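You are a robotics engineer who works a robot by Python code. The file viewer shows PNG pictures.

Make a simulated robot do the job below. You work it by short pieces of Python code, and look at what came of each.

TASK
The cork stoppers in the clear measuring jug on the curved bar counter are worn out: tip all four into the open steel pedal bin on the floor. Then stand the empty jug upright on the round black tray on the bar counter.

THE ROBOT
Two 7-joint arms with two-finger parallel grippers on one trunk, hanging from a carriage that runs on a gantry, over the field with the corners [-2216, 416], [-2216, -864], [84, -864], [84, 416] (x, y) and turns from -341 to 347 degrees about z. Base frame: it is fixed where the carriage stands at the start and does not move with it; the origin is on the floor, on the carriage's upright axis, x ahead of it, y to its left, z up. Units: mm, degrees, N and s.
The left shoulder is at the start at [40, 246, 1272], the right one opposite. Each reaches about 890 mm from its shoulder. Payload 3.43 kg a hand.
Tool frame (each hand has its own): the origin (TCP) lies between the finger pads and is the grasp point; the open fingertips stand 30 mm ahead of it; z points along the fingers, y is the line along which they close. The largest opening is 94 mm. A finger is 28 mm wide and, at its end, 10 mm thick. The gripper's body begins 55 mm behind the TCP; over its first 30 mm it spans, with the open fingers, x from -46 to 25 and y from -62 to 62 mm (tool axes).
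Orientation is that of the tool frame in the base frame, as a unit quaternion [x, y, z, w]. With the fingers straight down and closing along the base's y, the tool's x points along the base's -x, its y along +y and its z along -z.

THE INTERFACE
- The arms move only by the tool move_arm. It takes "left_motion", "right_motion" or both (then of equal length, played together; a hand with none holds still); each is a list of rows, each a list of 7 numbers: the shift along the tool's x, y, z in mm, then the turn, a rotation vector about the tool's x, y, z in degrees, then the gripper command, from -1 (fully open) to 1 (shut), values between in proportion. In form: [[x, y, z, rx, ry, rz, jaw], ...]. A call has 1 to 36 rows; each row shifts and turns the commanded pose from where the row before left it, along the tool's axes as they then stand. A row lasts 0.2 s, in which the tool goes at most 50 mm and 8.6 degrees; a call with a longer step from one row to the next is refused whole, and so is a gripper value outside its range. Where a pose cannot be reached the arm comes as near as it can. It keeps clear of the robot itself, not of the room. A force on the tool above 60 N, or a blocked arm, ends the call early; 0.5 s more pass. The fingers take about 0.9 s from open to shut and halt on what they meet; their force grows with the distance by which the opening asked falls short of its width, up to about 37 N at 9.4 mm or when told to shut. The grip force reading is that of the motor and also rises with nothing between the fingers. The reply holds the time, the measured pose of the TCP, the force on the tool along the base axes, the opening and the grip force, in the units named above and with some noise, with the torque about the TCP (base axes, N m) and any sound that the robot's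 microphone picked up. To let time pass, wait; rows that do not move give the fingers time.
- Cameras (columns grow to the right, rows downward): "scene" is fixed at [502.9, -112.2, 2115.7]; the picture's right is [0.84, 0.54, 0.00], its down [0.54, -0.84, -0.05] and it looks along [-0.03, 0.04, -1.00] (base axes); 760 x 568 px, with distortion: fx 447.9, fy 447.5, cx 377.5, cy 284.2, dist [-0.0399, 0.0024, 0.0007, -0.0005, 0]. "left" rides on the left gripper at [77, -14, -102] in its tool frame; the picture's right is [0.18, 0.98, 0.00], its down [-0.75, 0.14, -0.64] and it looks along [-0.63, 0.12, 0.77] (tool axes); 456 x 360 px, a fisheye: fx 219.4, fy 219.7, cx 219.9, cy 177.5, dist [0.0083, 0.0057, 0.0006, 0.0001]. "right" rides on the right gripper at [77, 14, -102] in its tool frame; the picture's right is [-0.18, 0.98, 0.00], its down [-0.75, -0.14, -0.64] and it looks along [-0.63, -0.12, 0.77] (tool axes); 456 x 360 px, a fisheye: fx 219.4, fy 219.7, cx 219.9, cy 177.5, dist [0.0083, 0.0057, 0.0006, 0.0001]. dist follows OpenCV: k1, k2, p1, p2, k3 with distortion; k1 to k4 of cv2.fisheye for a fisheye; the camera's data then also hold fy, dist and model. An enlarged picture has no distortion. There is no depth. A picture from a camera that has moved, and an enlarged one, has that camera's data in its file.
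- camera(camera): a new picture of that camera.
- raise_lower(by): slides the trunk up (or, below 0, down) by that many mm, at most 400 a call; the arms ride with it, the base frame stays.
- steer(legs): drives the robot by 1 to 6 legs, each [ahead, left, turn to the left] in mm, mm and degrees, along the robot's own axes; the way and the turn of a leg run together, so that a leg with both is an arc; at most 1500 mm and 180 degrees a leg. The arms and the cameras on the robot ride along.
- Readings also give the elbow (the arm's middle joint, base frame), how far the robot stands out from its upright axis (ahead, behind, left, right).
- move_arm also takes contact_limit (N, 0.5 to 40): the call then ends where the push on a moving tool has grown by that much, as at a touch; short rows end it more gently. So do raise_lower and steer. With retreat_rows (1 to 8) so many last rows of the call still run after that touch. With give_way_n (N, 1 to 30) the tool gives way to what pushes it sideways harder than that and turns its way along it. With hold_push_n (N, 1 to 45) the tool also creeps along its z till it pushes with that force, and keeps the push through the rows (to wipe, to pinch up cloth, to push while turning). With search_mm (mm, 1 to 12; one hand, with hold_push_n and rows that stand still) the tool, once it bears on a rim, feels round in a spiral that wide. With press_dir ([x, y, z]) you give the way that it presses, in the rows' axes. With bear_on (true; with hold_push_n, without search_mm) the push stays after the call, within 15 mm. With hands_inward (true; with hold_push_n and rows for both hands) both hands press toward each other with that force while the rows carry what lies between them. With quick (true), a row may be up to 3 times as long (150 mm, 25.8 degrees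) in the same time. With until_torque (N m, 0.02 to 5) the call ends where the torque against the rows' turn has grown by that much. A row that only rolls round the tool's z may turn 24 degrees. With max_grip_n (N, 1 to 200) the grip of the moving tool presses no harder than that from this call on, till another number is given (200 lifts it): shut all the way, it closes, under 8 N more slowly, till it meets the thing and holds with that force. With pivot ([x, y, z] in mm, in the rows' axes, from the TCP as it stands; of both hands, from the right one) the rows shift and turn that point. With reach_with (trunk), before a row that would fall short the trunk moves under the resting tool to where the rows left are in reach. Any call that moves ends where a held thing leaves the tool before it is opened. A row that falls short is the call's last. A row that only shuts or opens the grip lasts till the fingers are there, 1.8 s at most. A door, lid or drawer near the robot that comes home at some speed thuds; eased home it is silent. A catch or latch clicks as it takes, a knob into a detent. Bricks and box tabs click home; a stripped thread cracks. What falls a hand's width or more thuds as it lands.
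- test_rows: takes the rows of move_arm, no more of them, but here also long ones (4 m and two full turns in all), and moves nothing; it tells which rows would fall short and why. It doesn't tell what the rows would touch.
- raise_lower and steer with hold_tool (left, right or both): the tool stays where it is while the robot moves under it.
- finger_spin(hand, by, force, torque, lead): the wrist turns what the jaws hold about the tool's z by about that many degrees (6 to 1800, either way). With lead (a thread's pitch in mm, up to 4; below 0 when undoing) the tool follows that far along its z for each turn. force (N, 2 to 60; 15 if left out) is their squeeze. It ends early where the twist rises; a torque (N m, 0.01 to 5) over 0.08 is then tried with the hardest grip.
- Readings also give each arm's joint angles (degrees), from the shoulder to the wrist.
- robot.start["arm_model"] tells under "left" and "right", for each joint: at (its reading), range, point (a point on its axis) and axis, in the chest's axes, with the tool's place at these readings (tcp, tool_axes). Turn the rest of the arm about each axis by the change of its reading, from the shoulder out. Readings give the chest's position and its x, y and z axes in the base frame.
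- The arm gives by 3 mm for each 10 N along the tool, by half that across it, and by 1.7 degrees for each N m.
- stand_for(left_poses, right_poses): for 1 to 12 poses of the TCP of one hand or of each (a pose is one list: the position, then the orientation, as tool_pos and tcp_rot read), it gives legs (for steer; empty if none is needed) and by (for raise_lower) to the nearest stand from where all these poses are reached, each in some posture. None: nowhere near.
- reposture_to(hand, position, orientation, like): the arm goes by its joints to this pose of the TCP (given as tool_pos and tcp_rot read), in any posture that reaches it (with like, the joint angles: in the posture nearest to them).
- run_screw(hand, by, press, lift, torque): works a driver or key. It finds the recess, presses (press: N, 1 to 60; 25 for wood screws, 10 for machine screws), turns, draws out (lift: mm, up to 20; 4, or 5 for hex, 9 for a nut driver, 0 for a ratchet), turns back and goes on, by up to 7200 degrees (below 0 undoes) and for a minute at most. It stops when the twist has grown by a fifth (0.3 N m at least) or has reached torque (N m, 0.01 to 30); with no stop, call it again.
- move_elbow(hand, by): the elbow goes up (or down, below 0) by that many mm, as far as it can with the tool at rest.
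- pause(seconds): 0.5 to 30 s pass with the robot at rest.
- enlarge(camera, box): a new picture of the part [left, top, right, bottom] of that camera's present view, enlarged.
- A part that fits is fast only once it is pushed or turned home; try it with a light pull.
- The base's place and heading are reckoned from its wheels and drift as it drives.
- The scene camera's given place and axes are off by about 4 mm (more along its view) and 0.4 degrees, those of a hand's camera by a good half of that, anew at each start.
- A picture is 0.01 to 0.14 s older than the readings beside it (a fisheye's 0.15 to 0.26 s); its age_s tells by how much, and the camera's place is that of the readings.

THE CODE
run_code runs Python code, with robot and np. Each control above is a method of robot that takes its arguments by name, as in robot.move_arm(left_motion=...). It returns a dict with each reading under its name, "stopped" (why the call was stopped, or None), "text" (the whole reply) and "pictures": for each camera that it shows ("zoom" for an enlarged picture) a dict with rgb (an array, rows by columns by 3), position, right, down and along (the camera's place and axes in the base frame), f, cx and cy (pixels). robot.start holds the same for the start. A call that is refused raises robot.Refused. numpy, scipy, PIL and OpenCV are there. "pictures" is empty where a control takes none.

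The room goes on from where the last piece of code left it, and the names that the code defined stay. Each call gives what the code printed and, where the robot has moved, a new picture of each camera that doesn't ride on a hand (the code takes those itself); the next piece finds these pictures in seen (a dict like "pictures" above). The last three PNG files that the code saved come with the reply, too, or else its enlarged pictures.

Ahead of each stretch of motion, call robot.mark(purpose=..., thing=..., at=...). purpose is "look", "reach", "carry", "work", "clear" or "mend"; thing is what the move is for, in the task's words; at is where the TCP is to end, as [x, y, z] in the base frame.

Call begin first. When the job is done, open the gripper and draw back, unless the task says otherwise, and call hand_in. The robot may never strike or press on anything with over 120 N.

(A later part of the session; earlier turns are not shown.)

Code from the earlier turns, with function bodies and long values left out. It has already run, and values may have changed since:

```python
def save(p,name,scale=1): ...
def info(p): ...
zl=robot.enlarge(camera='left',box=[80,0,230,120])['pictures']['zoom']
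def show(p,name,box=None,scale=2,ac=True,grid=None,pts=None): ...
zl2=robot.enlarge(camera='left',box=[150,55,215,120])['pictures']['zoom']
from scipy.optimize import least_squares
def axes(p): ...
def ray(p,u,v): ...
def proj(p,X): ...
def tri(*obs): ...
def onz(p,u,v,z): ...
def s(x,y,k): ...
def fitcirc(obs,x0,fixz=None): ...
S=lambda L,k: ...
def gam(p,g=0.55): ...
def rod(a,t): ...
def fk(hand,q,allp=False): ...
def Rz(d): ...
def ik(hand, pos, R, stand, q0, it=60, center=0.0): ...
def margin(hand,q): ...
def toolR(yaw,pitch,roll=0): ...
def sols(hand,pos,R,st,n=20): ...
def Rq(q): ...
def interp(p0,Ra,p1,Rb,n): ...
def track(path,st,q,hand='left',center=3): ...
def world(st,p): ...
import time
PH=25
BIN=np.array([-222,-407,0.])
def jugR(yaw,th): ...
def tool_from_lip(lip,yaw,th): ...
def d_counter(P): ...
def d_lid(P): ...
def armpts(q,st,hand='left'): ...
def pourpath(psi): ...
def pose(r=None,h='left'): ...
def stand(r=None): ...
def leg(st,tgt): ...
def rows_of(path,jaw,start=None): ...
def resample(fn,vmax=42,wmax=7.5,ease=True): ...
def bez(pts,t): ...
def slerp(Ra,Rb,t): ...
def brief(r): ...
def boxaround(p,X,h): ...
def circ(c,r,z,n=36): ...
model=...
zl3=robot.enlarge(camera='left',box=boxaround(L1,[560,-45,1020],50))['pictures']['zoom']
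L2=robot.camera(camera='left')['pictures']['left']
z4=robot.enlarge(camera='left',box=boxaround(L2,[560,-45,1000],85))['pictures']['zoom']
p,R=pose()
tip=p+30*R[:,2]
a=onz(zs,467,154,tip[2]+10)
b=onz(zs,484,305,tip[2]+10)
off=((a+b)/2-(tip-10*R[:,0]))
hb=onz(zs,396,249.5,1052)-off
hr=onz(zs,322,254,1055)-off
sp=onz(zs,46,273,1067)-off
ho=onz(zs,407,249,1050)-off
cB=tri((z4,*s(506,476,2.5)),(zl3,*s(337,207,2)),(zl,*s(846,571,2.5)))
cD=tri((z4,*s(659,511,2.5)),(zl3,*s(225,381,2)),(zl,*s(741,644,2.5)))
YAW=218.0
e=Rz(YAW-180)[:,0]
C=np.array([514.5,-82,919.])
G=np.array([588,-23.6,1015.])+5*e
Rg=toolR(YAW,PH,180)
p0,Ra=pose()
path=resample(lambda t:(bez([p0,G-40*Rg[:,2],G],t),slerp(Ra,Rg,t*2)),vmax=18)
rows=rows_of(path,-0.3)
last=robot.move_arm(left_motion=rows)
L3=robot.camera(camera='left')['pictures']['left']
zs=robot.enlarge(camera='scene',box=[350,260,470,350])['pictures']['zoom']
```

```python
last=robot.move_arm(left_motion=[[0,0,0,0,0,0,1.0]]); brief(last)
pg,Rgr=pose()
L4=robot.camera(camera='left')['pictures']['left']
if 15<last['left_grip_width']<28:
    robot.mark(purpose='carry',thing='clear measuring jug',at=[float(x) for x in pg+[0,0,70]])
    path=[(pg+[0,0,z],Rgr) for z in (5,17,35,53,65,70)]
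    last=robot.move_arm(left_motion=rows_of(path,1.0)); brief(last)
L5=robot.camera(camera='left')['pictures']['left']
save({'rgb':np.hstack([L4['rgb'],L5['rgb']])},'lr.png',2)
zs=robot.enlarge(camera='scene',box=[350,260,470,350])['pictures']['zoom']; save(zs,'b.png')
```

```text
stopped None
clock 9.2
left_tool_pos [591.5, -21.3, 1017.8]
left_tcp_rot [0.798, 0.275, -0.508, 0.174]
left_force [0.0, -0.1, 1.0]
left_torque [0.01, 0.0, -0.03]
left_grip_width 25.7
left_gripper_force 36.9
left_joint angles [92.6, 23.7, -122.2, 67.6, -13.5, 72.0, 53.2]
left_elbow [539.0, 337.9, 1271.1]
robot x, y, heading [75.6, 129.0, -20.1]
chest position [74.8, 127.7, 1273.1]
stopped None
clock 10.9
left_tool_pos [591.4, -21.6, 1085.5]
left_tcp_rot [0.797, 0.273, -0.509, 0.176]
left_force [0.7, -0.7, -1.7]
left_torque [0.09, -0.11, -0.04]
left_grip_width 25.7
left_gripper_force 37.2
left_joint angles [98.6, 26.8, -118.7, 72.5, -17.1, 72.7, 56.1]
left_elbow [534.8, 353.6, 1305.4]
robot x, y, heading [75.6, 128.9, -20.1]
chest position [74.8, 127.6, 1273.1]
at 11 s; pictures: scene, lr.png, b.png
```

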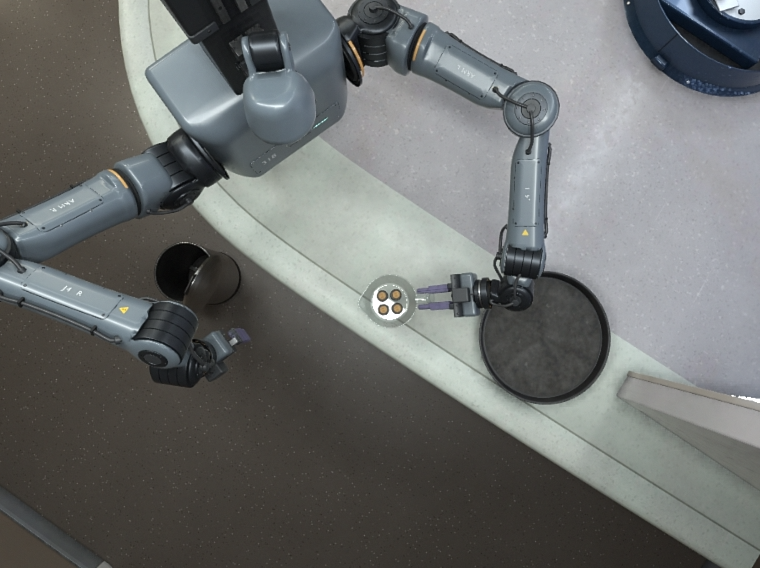

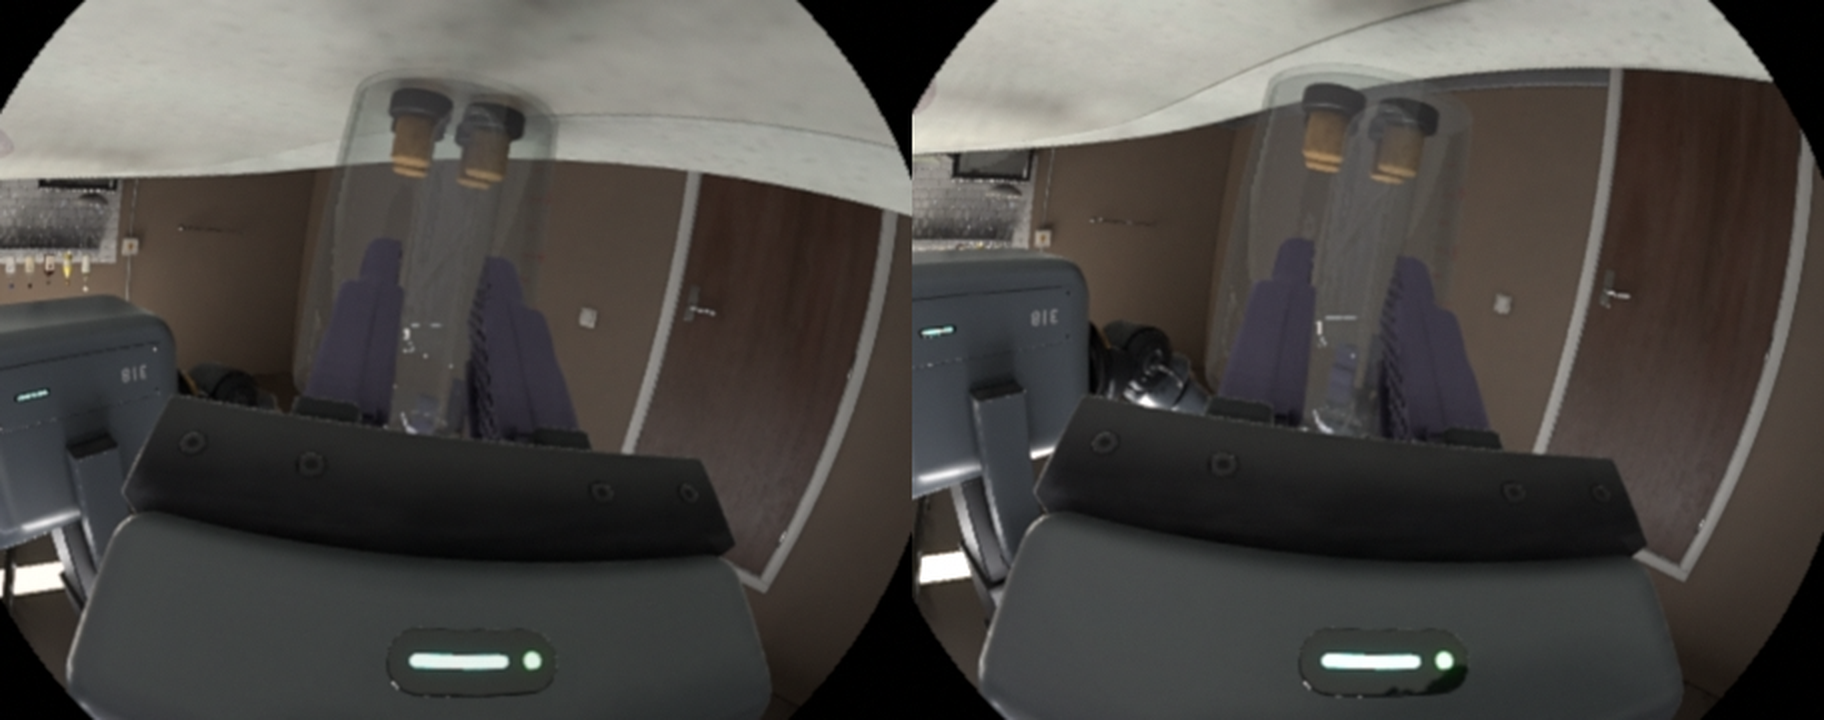

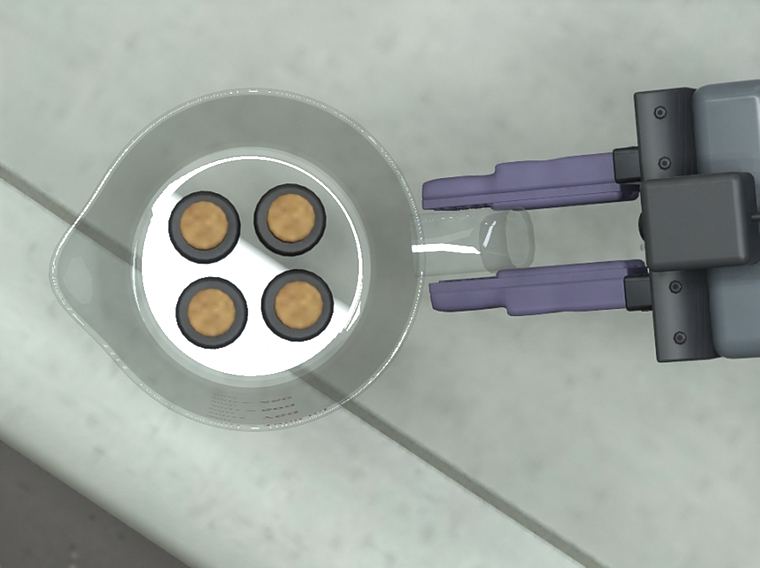

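```python
S1=seen['scene']
edge=np.array([onz(S1,u,v,905)[:2] for u,v in [(119,5),(122,45),(131,90),(148,133),(195,206),(240,252),(300,295)]]); print(edge.round())
r=least_squares(lambda q:np.hypot(*(edge-q[:2]).T)-q[2],[200,640,835]); print(r.x.round(),r.fun.round()); CC=r.x
def d_counter(P):
    P=np.atleast_2d(P); r=np.where(P[:,0]<CC[0],np.hypot(P[:,0]-CC[0],P[:,1]-CC[1])-CC[2],-200-P[:,1]); dz=P[:,2]-920
    return np.where((r>0)&(dz>0),np.hypot(r,dz),np.maximum(r,dz))
def d_bin(P):
    P=np.atleast_2d(P); r=np.hypot(*(P[:,:2]-BIN[:2]).T)-121; dz=np.maximum(P[:,2]-352,0); return np.hypot(r,dz)
J0=jugR(YAW,0); TJ=J0.T@(pg-C); RT=J0.T@Rgr; print(TJ.round(1),RT.round(3))
LIP=np.array([69,0,148.])
jugpts=np.vstack([circ([0,0],51,0,16),circ([0,0],55,74,16),circ([0,0],60,148,16),[LIP],[[-100,0,30],[-100,0,135]]])
jug_t=(jugpts-TJ)@RT
hand_t=np.array([[x,y,z] for x in (-46,25) for y in (-62,62) for z in (-55,-110)]+[[x,y,z] for x in (60,100) for y in (-40,15) for z in (-85,-135)])
def clear(p,R):
    P=np.vstack([jug_t,hand_t])@R.T+p; return d_counter(P).min(),d_lid(P).min(),d_bin(P).min()
qc=np.array(last['left_joint angles']); st0=stand(); pc,Rc=pose()
prel=Rz(st0[2]).T@(pc-[st0[0],st0[1],st0[3]]); Rrel=Rz(st0[2]).T@Rc
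def pourpath(psi):
    d=Rz(psi)[:,0]; L=BIN+[-10,0,0]-25*d
    return [tool_from_lip(L+[0,0,z],psi,th) for th,z in [(55,470),(70,440),(85,415),(100,400),(112,398),(122,400)]]
res=[];t0=time.time()
for hd in (-5,-20,-35):
  for psi in (-105,-115):
   for sx in (-300,-370,-440):
    for sy in (-340,-400,-460):
     o=Rz(hd)@[40,246,0]; st=(sx-o[0],sy-o[1],hd,1273)
     p=world(st,prel); R=Rz(hd)@Rrel
     pp=pourpath(psi)
     if max(np.linalg.norm(a-190*b[:,2]-[sx,sy,1273]) for a,b in pp)>695: continue
     path=interp(p,R,*pp[0],8)+pp[1:]
     Q,E=track(path,st,qc)
     if E.max()>2: continue
     res.append((round(min(margin('left',q) for q in Q)),hd,psi,sx,sy,round(min(d_counter(armpts(q,st)).min() for q in Q)),np.min([clear(*x) for x in pp],0).round().tolist(),Q[7].round().astype(int).tolist(),Q[-1].round().astype(int).tolist()))
print(time.time()-t0)
for r in sorted(res,reverse=True)[:30]: print(r)
```

```text
[[-596.  221.]
 [-517.  126.]
 [-416.   30.]
 [-302.  -47.]
 [ -72. -147.]
 [ 105. -186.]
 [ 307. -196.]]
[ 241.  855. 1051.] [-1. -0.  3.  1. -2. -2.  2.]
[-98.   -0.4  98.8] [[-0.424  0.001  0.906]
 [-0.001  1.    -0.001]
 [-0.906 -0.002 -0.424]]
6.849652290344238
(23, -5, -105, -440, -460, 100, [13.0, 33.0, 58.0], [40, 57, -109, 66, -23, 7, 2], [20, 14, -85, 49, -57, -90, 31])
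(23, -20, -115, -440, -460, 103, [11.0, 2.0, 57.0], [35, 61, -109, 63, -17, 12, 4], [18, 21, -82, 53, -57, -89, 33])
(21, -5, -115, -440, -340, 73, [11.0, 2.0, 57.0], [45, 48, -111, 73, -29, -4, 3], [21, -2, -94, 36, -53, -91, 27])
(21, -5, -115, -440, -400, 90, [11.0, 2.0, 57.0], [44, 51, -110, 68, -28, 2, -2], [20, 10, -93, 50, -48, -94, 23])
(21, -5, -115, -440, -460, 102, [11.0, 2.0, 57.0], [43, 53, -110, 61, -27, 9, -7], [20, 20, -96, 60, -37, -92, 14])
(19, -5, -105, -440, -400, 87, [13.0, 33.0, 58.0], [41, 55, -109, 73, -24, 0, 6], [21, 3, -86, 37, -61, -89, 35])
(19, -20, -115, -440, -400, 94, [11.0, 2.0, 57.0], [38, 59, -109, 69, -20, 5, 7], [20, 10, -82, 42, -64, -88, 38])
(18, -5, -105, -370, -340, 55, [13.0, 33.0, 58.0], [36, 56, -110, 85, -19, -13, 9], [14, -3, -83, 36, -57, -97, 36])
(18, -5, -115, -370, -460, 94, [11.0, 2.0, 57.0], [38, 60, -110, 72, -21, 3, -7], [15, 24, -100, 67, -21, -97, 6])
(18, -20, -115, -370, -460, 97, [11.0, 2.0, 57.0], [30, 66, -110, 73, -10, 5, 4], [9, 23, -80, 61, -47, -97, 28])
(17, -5, -105, -370, -460, 93, [13.0, 33.0, 58.0], [34, 63, -110, 75, -16, 2, 2], [12, 20, -84, 60, -45, -98, 24])
(17, -20, -105, -370, -460, 95, [13.0, 33.0, 58.0], [26, 67, -110, 75, -5, 4, 14], [10, 17, -69, 50, -67, -95, 46])
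(16, -20, -115, -370, -400, 77, [11.0, 2.0, 57.0], [32, 63, -110, 79, -13, -2, 7], [11, 13, -76, 51, -58, -99, 36])
(15, -5, -105, -370, -400, 73, [13.0, 33.0, 58.0], [35, 60, -110, 81, -17, -6, 5], [12, 9, -81, 50, -53, -100, 31])
(15, -5, -105, -440, -340, 69, [13.0, 33.0, 58.0], [42, 52, -110, 77, -25, -6, 11], [22, -8, -88, 24, -55, -87, 30])
(15, -5, -115, -300, -460, 82, [11.0, 2.0, 57.0], [31, 64, -111, 80, -14, -2, -8], [12, 23, -110, 69, 2, -100, -6])
(15, -5, -115, -370, -340, 57, [11.0, 2.0, 57.0], [40, 53, -111, 83, -24, -11, 2], [14, 3, -92, 47, -46, -100, 24])
(15, -5, -115, -370, -400, 74, [11.0, 2.0, 57.0], [39, 57, -111, 79, -22, -4, -3], [14, 14, -95, 59, -34, -100, 15])
(15, -20, -115, -300, -460, 83, [11.0, 2.0, 57.0], [23, 68, -111, 80, -3, -1, 4], [4, 24, -86, 67, -26, -100, 16])
(15, -20, -115, -370, -340, 60, [11.0, 2.0, 57.0], [35, 60, -110, 83, -16, -8, 11], [15, 1, -78, 37, -62, -96, 40])
(15, -35, -115, -300, -460, 87, [11.0, 2.0, 57.0], [14, 69, -113, 80, 10, -1, 17], [-2, 20, -63, 59, -56, -100, 41])
(14, -5, -105, -300, -460, 82, [13.0, 33.0, 58.0], [27, 66, -111, 81, -8, -2, 0], [7, 23, -91, 67, -21, -101, 11])
(14, -20, -105, -300, -460, 82, [13.0, 33.0, 58.0], [19, 68, -112, 81, 4, -1, 12], [1, 20, -68, 60, -51, -101, 36])
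(14, -20, -105, -440, -460, 103, [13.0, 33.0, 58.0], [31, 64, -109, 67, -12, 10, 14], [21, 15, -80, 40, -70, -82, 47])
(14, -20, -115, -440, -340, 77, [11.0, 2.0, 57.0], [40, 56, -109, 74, -22, -1, 11], [24, -2, -86, 28, -62, -84, 37])
(14, -35, -115, -370, -460, 97, [11.0, 2.0, 57.0], [20, 69, -111, 74, 3, 6, 18], [7, 20, -66, 52, -70, -93, 50])
(13, -20, -105, -300, -340, 44, [13.0, 33.0, 58.0], [24, 63, -111, 91, -3, -17, 16], [8, 0, -68, 38, -60, -102, 43])
(12, -5, -115, -300, -400, 62, [11.0, 2.0, 57.0], [32, 61, -111, 85, -15, -10, -5], [10, 16, -103, 64, -12, -103, 3])
(12, -20, -115, -300, -400, 64, [11.0, 2.0, 57.0], [26, 65, -111, 86, -6, -8, 6], [4, 15, -80, 60, -38, -103, 24])
(12, -35, -115, -300, -400, 68, [11.0, 2.0, 57.0], [19, 67, -111, 86, 4, -8, 17], [3, 11, -61, 50, -64, -103, 46])
at 11 s; pictures: none, as the robot has not moved
```

```python
from scipy.interpolate import PchipInterpolator
def lipfn(psi,binc):
    d=Rz(psi)[:,0]; side=np.array([-15,0,0.])
    TH=[50,70,85,100,115,130]; f=PchipInterpolator(TH,[50,12,-14,-25,-25,-22]); h=PchipInterpolator(TH,[505,450,418,402,398,400])
    return lambda th: tool_from_lip(binc+side+d*float(f(th))+[0,0,float(h(th))],psi,th)
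def descent(p,R,psi,binc):
    pe,Re=lipfn(psi,binc)(50)
    Jc=R@RT.T; y0=np.degrees(np.arctan2(Jc[1,0],Jc[0,0])); dy=(psi-y0+180)%360-180
    res0=(jugR(y0,0)@RT).T@R
    def fn(t):
        return bez([p,p+[-170,130,-60],pe+[-40,-110,170],pe],t), jugR(y0+dy*t,50*t**1.6)@RT@slerp(res0,np.eye(3),t)
    return fn
for hd,psi,sx,sy in [(0,-100,-430,-460),(-5,-100,-430,-460),(-10,-100,-420,-470),(0,-100,-420,-500),(-5,-100,-400,-500),(5,-100,-440,-470),(-5,-104,-430,-470)]:
    o=Rz(hd)@[40,246,0]; st=(sx-o[0],sy-o[1],hd,1273)
    p=world(st,prel); R=Rz(hd)@Rrel
    d1=resample(descent(p,R,psi,BIN)); d2=[lipfn(psi,BIN)(th) for th in range(55,131,5)]
    Q,E=track(d1+d2,st,qc)
    print(hd,psi,np.round(st),len(d1),'err',E.max().round(1),'marg',round(min(margin('left',q) for q in Q)),'arm-counter',round(min(d_counter(armpts(q,st)).min() for q in Q)),'arm-lid',round(min(d_lid(armpts(q,st)).min() for q in Q)),np.min([clear(*x) for x in d1],0).round(),np.min([clear(*x) for x in d2],0).round(),Q[len(d1)-1].round(),Q[-1].round())
```

```text
0 -100 [-470. -706.    0. 1273.] 19 err 0.0 marg 18 arm-counter 133 arm-lid 130 [73. 63. 84.] [82. 51. 64.] [ 32.  61. -96.  81. -28.  -1.   2.] [ 17.   5. -87.  37. -35. -97.  14.]
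-5 -100 [-491. -702.   -5. 1273.] 20 err 0.0 marg 19 arm-counter 133 arm-lid 130 [73. 63. 84.] [82. 51. 64.] [ 29.  63. -95.  81. -25.  -0.   5.] [ 17.   5. -83.  34. -39. -96.  18.]
-10 -100 [-502. -705.  -10. 1273.] 20 err 0.0 marg 19 arm-counter 135 arm-lid 130 [73. 63. 84.] [82. 51. 64.] [ 26.  66. -95.  81. -20.   2.   7.] [ 16.   7. -78.  35. -44. -96.  23.]
0 -100 [-460. -746.    0. 1273.] 20 err 0.0 marg 18 arm-counter 142 arm-lid 130 [73. 63. 84.] [82. 51. 64.] [ 31.  63. -95.  77. -27.   3.  -1.] [ 16.  12. -88.  46. -30. -97.  10.]
-5 -100 [-461. -742.   -5. 1273.] 20 err 0.0 marg 17 arm-counter 142 arm-lid 130 [73. 63. 84.] [82. 51. 64.] [ 26.  67. -96.  80. -21.   4.   2.] [ 13.  14. -83.  47. -33. -98.  14.]
5 -100 [-458. -719.    5. 1273.] 19 err 0.0 marg 19 arm-counter 137 arm-lid 130 [73. 63. 84.] [82. 51. 64.] [ 35.  58. -97.  78. -32.  -1.  -2.] [ 18.   5. -93.  39. -30. -96.   9.]
-5 -104 [-491. -712.   -5. 1273.] 20 err 0.0 marg 18 arm-counter 135 arm-lid 126 [72. 56. 85.] [80. 40. 64.] [ 31.  63. -95.  79. -27.   2.   0.] [ 16.   9. -87.  42. -33. -97.  13.]
at 11 s; pictures: none, as the robot has not moved
```

```python
stP=(-495,-703,-7,1273); PSI=-100
robot.mark(purpose='carry',thing='clear measuring jug',at=[float(x) for x in world(stP,prel)])
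last=robot.steer(legs=[leg(stand(),stP)]); brief(last)
p,R=pose(); d1=resample(descent(p,R,PSI,BIN)); d2=[lipfn(PSI,BIN)(th) for th in range(55,131,5)]
print(len(d1)); print(robot.test_rows(left_motion=rows_of((d1+d2)[:36],1.0))['text'])
L6=robot.camera(camera='left')['pictures']['left']; R6=robot.camera(camera='right')['pictures']['right']
save({'rgb':np.hstack([L6['rgb'],R6['rgb']])},'lr.png',2)
S2=robot.camera(camera='scene')['pictures']['scene']
zs=robot.enlarge(camera='scene',box=boxaround(S2,p,60))['pictures']['zoom']
show(zs,'b.png',scale=1.5,ac=False,pts=proj(zs,np.vstack([jug_t@R.T+p,p+30*R[:,2]])))
```

```text
stopped None
clock 16.0
left_tool_pos [34.6, -713.9, 1086.5]
left_tcp_rot [0.764, 0.356, -0.487, 0.229]
left_force [-0.3, -0.5, -2.6]
left_torque [0.11, -0.11, 0.0]
left_grip_width 25.7
left_gripper_force 36.6
left_joint angles [98.6, 26.7, -118.7, 72.3, -17.1, 72.8, 56.1]
left_elbow [-98.0, -360.5, 1306.0]
robot x, y, heading [-498.2, -676.5, -8.2]
chest position [-503.1, -678.2, 1272.4]
19
every row is in reach
at 16 s; pictures: scene, lr.png, b.png
```

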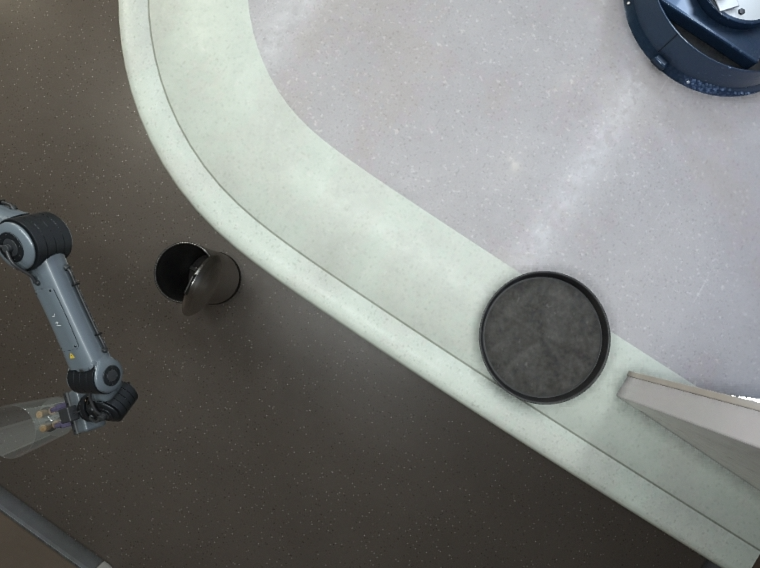

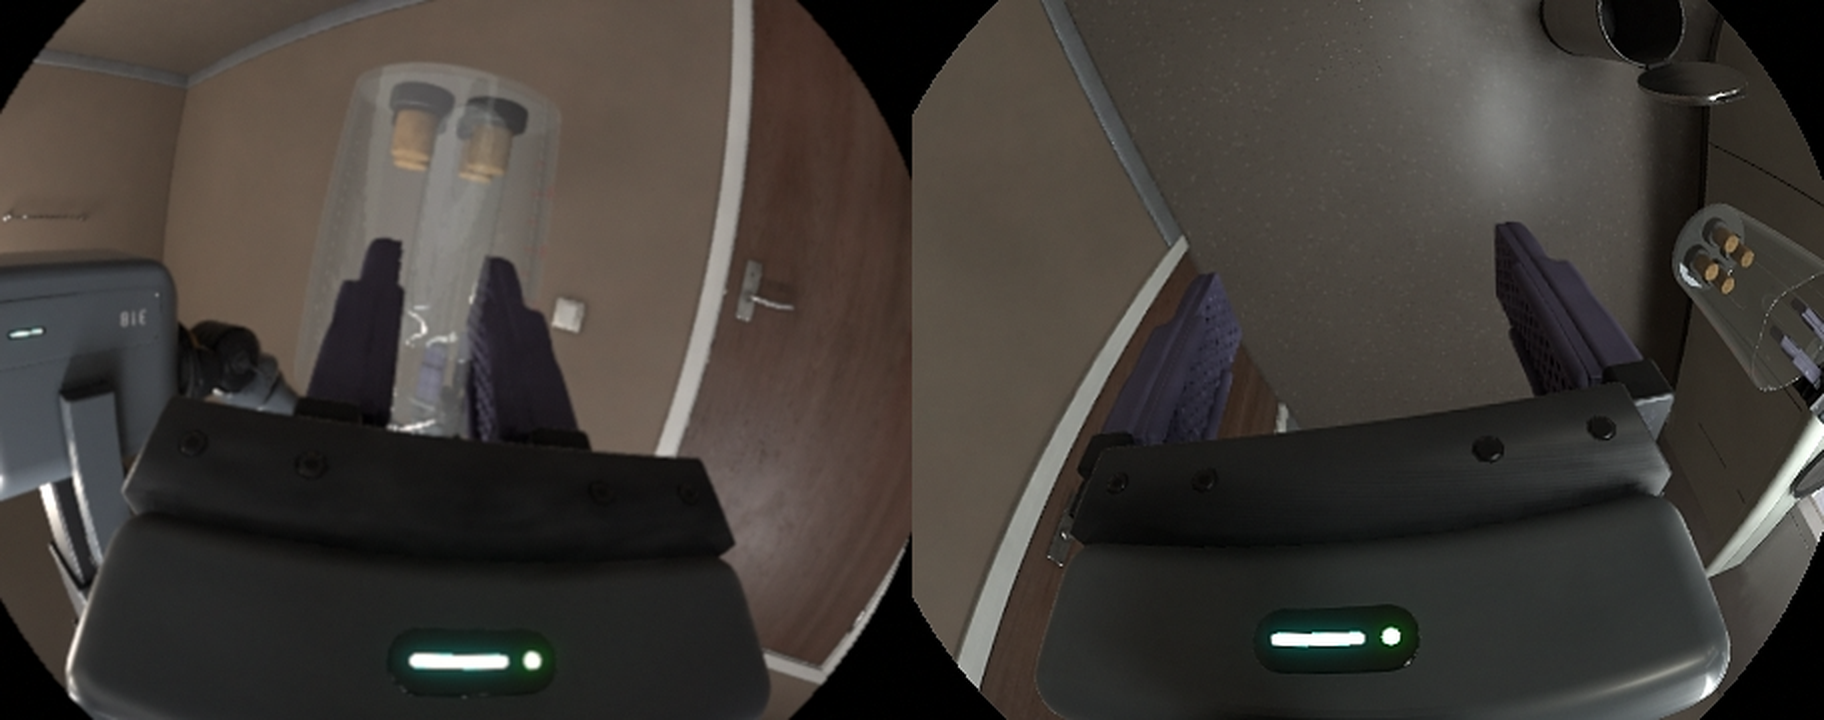

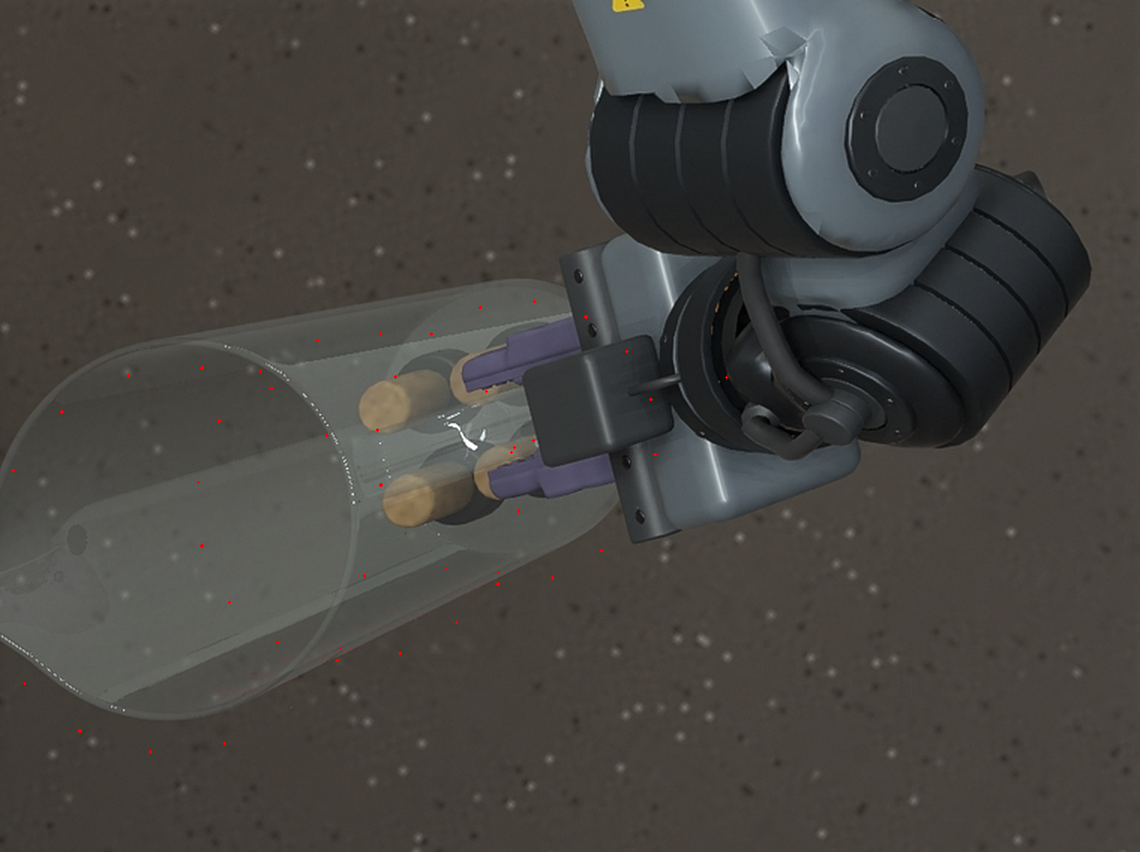

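```python
n=np.array([0.996,0.085,0]); t_=np.array([-0.085,0.996,0]); aa=np.linspace(0,2*np.pi,36,endpoint=False)
lidpts=np.array([-88,-394,475.])+126*(np.outer(np.cos(aa),t_)+np.outer(np.sin(aa),[0,0,1]))
binm=np.vstack([circ(BIN,123,350),circ(BIN,124,0),lidpts])
zb2=robot.enlarge(camera='right',box=[335,0,425,62])['pictures']['zoom']; print(info(zb2))
show(gam(zb2),'a.png',scale=2.5,grid=50,pts=proj(zb2,binm))
zb3=robot.enlarge(camera='scene',box=[148,235,250,322])['pictures']['zoom']
show(gam(zb3),'b.png',scale=1.5,grid=50,pts=proj(zb3,binm))
```

```text
{'position': array([ -270.1, -1081.8,  1312.9]), 'right': array([0.3207, 0.9472, 0.0016]), 'down': array([ 0.7267, -0.2471,  0.6409]), 'along': array([ 0.6075, -0.2044, -0.7676]), 'f': 303.5, 'cx': -195.1, 'cy': 650.7, 'age_s': 0.241}
at 16 s; pictures: a.png, b.png
```

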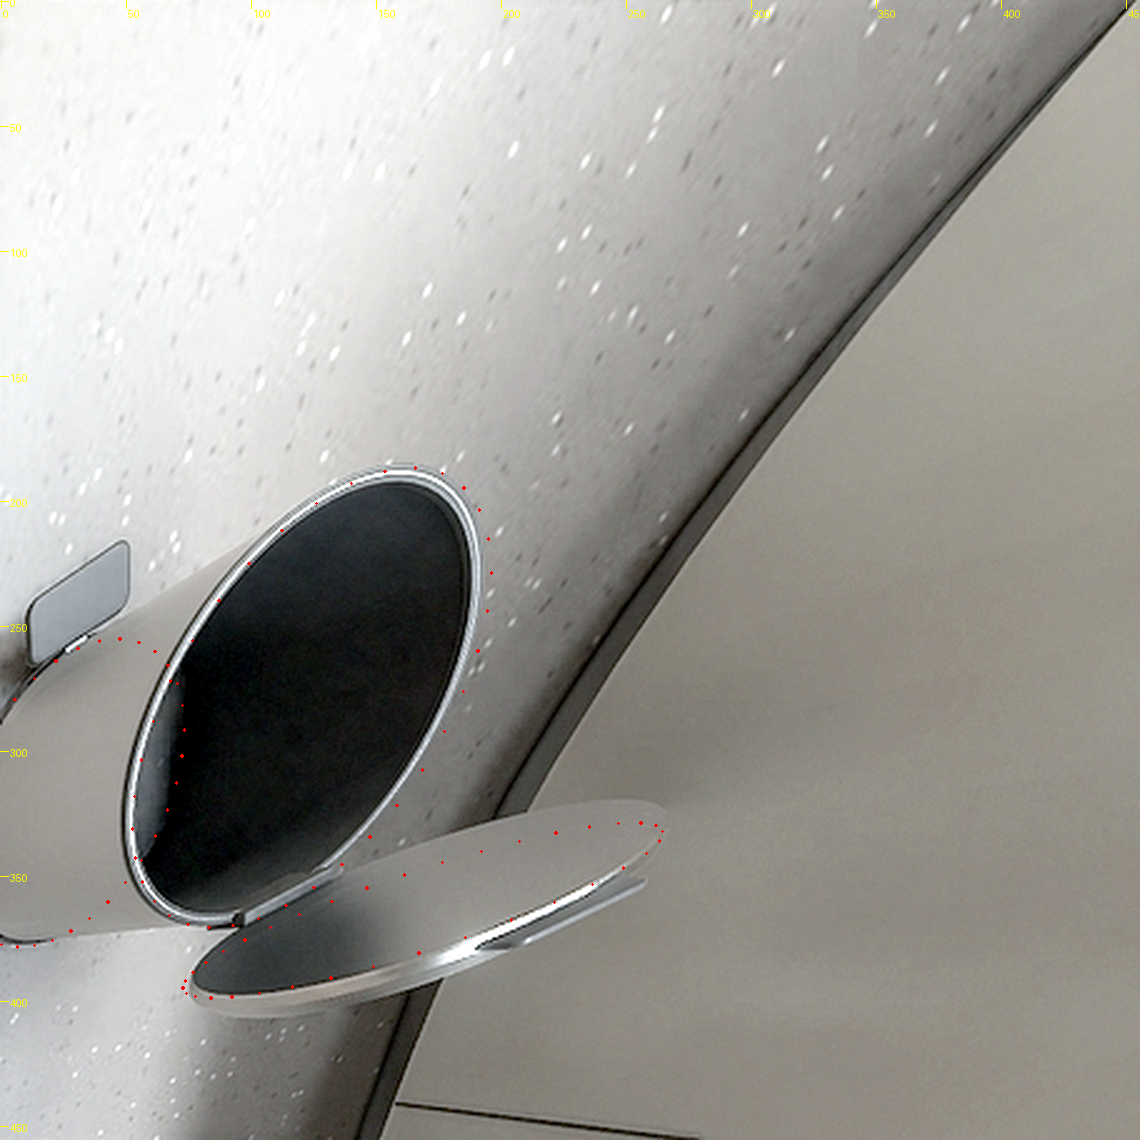

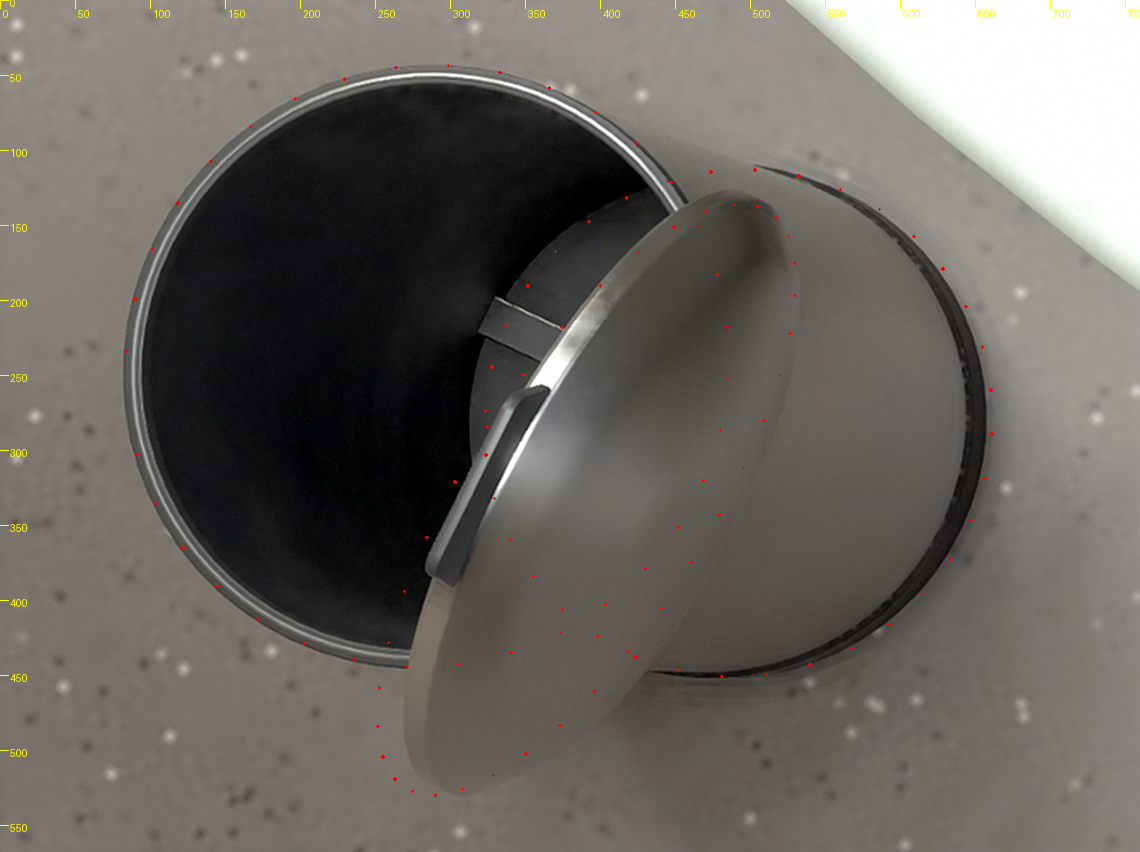

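```python
BIN2=np.array([-225,-412,0.])
p,R=pose(); d1=resample(descent(p,R,PSI,BIN2))
robot.mark(purpose='carry',thing='clear measuring jug, to the steel pedal bin',at=[float(x) for x in d1[-1][0]])
last=robot.move_arm(left_motion=rows_of(d1,1.0)); brief(last); print(last['text'][-300:])
p,R=pose()
L7=robot.camera(camera='left')['pictures']['left']; show(gam(L7,0.7),'l.png',scale=2.2,ac=False,pts=proj(L7,binm))
zs=robot.enlarge(camera='scene',box=[110,190,270,330])['pictures']['zoom']
show(gam(zs,0.7),'b.png',scale=1.5,ac=False,pts=proj(zs,np.vstack([jug_t@R.T+p,p+30*R[:,2]])))
```

```text
stopped None
clock 20.3
left_tool_pos [-224.9, -319.9, 599.9]
left_tcp_rot [0.759, 0.638, -0.099, 0.085]
left_force [-0.2, 0.8, -1.3]
left_torque [0.04, -0.01, 0.03]
left_grip_width 25.7
left_gripper_force 37.0
left_joint angles [45.1, 60.9, -121.3, 84.4, -12.5, -0.4, 17.2]
left_elbow [-268.1, -177.6, 1131.3]
robot x, y, heading [-498.2, -676.4, -8.2]
chest position [-503.7, -679.8, 1273.3]
 allow a turn about the tool's z of: [200.0, -170.0]
trunk travel left (down, up): [-426.0, 355.0]
robot x, y, heading: [-498.2, -676.4, -8.2]
stands out: [419.0, 94.0, 604.0, 586.0]
chest position: [-503.7, -679.8, 1273.3]
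chest axes: [[0.9901, -0.1402, 0.0], [0.1402, 0.9901, 0.0], [0.0, 0.0, 1.0]]
at 20 s; pictures: scene, l.png, b.png
```

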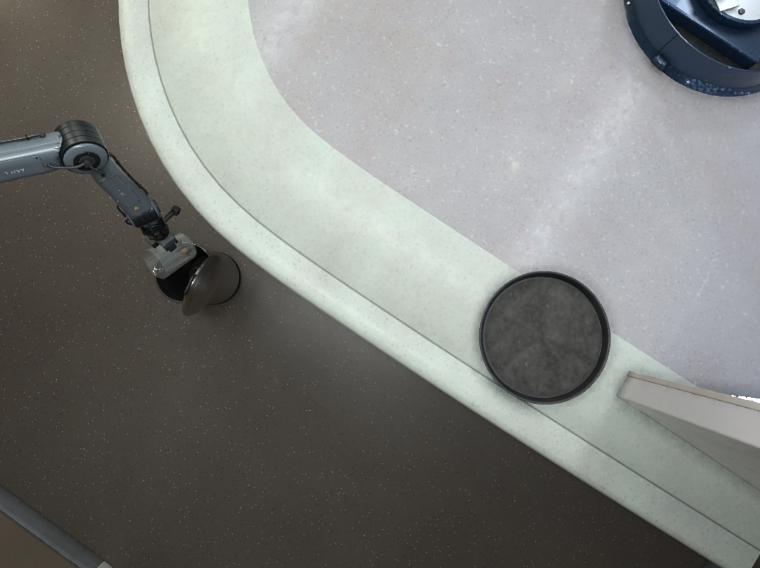

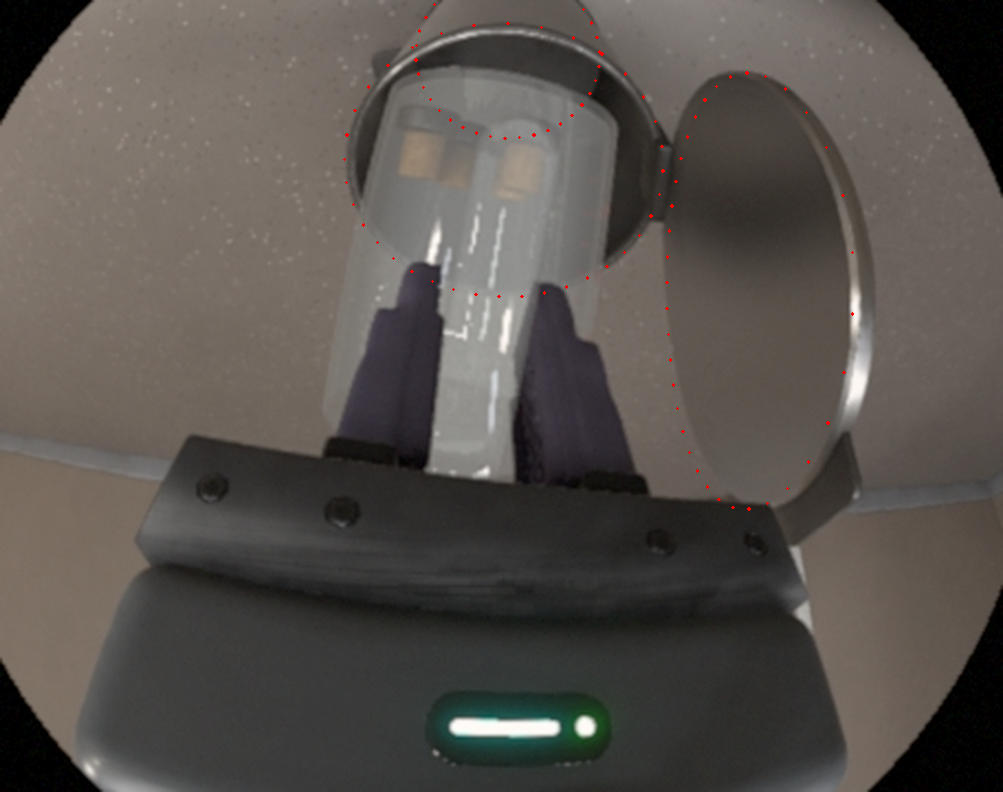

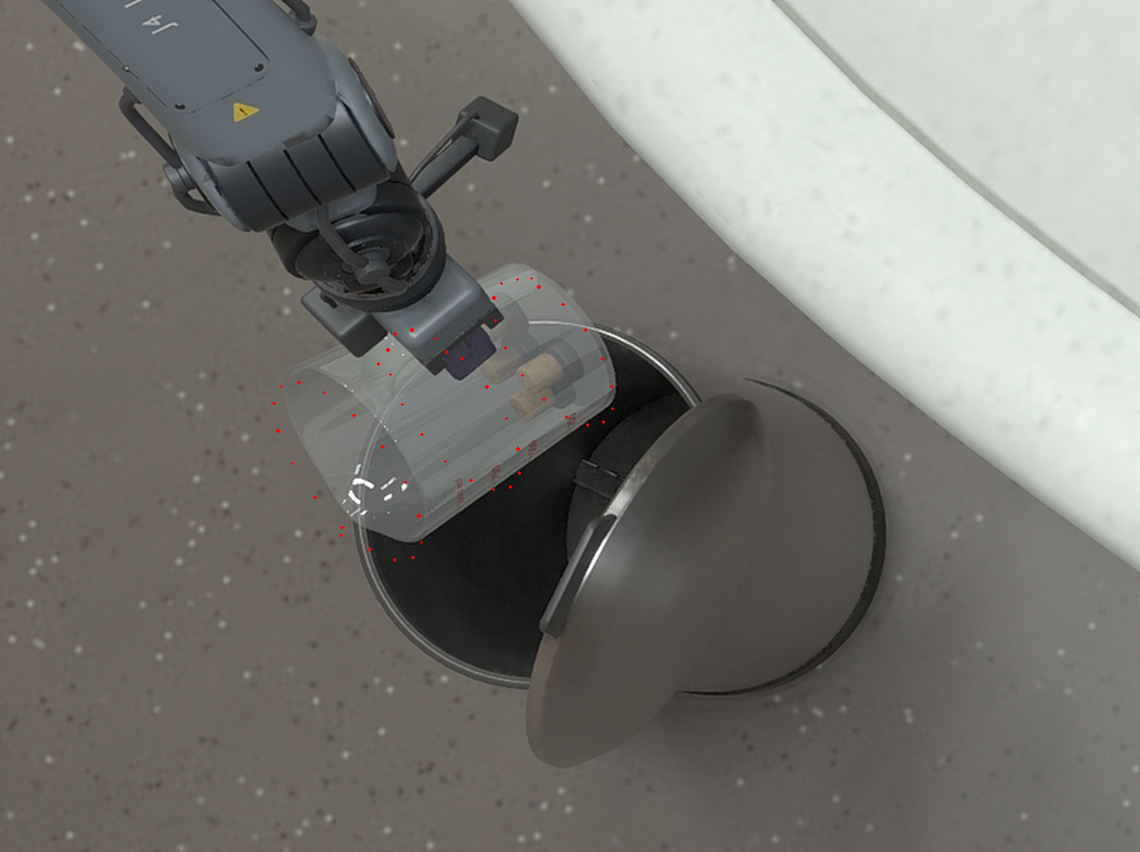

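```python
BIN3=np.array([-222,-409,0.]); f=lipfn(PSI,BIN3)
ths=[52,56,61,66,71,76,81,85,89,93,97,101,105,109,113,117,121,124,126,127,127,127]
d2=[f(t) for t in ths]; rows=rows_of(d2,1.0)
tr=robot.test_rows(left_motion=rows)['text']; print(tr, np.min([clear(*x) for x in d2],0).round())
if 'every row is in reach' in tr:
    robot.mark(purpose='work',thing='cork stoppers, tipped from the jug into the steel pedal bin',at=[float(x) for x in d2[-1][0]])
    last=robot.move_arm(left_motion=rows); print(last['text'])
p,R=pose()
L8=robot.camera(camera='left')['pictures']['left']; show(gam(L8,0.7),'l.png',scale=2.2,ac=False)
zs=robot.enlarge(camera='scene',box=[110,200,270,340])['pictures']['zoom']
show(gam(zs,0.7),'b.png',scale=1.5,ac=False)
zi=robot.enlarge(camera='left',box=boxaround(L8,BIN3+[0,0,20],60))['pictures']['zoom']; show(gam(zi,0.7),'a.png',scale=2)
```

```text
every row is in reach [78. 51. 64.]
clock: 26.0
left_tool_pos: [-244.2, -444.0, 561.9]
left_tcp_rot: [0.657, 0.55, 0.395, -0.331]
left_force: [-0.1, 1.1, -2.4]
left_mean force: [0.15, 0.11, -1.57]
left_torque: [-0.1, 0.01, 0.01]
left_grip_width: 25.7
left_gripper_force: 37.1
left_joint angles: [18.3, 4.1, -79.7, 32.8, -51.6, -92.7, 29.0]
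left_elbow: [-316.9, -462.2, 949.4]
right_tool_pos: [-196.6, -1108.3, 1211.8]
right_tcp_rot: [0.071, 0.997, -0.001, 0.001]
right_force: [-0.3, 0.0, 0.1]
right_mean force: [0.2, 0.14, 0.04]
right_torque: [0.0, -0.01, -0.01]
right_grip_width: 94.0
right_gripper_force: 0.1
right_joint angles: [-5.6, 129.1, 21.1, 122.0, -77.0, 39.2, 136.1]
right_elbow: [-483.4, -1188.2, 1492.7]
left joints allow a turn about the tool's z of: [160.0, -240.0]
trunk travel left (down, up): [-426.0, 355.0]
robot x, y, heading: [-498.2, -676.4, -8.2]
stands out: [419.0, 94.0, 315.0, 587.0]
chest position: [-503.8, -677.8, 1274.1]
chest axes: [[0.9901, -0.1403, 0.0], [0.1403, 0.9901, 0.0], [0.0, 0.0, 1.0]]
heard: thud, thud, thud, thud
at 26 s; pictures: scene, l.png, b.png, a.png
```

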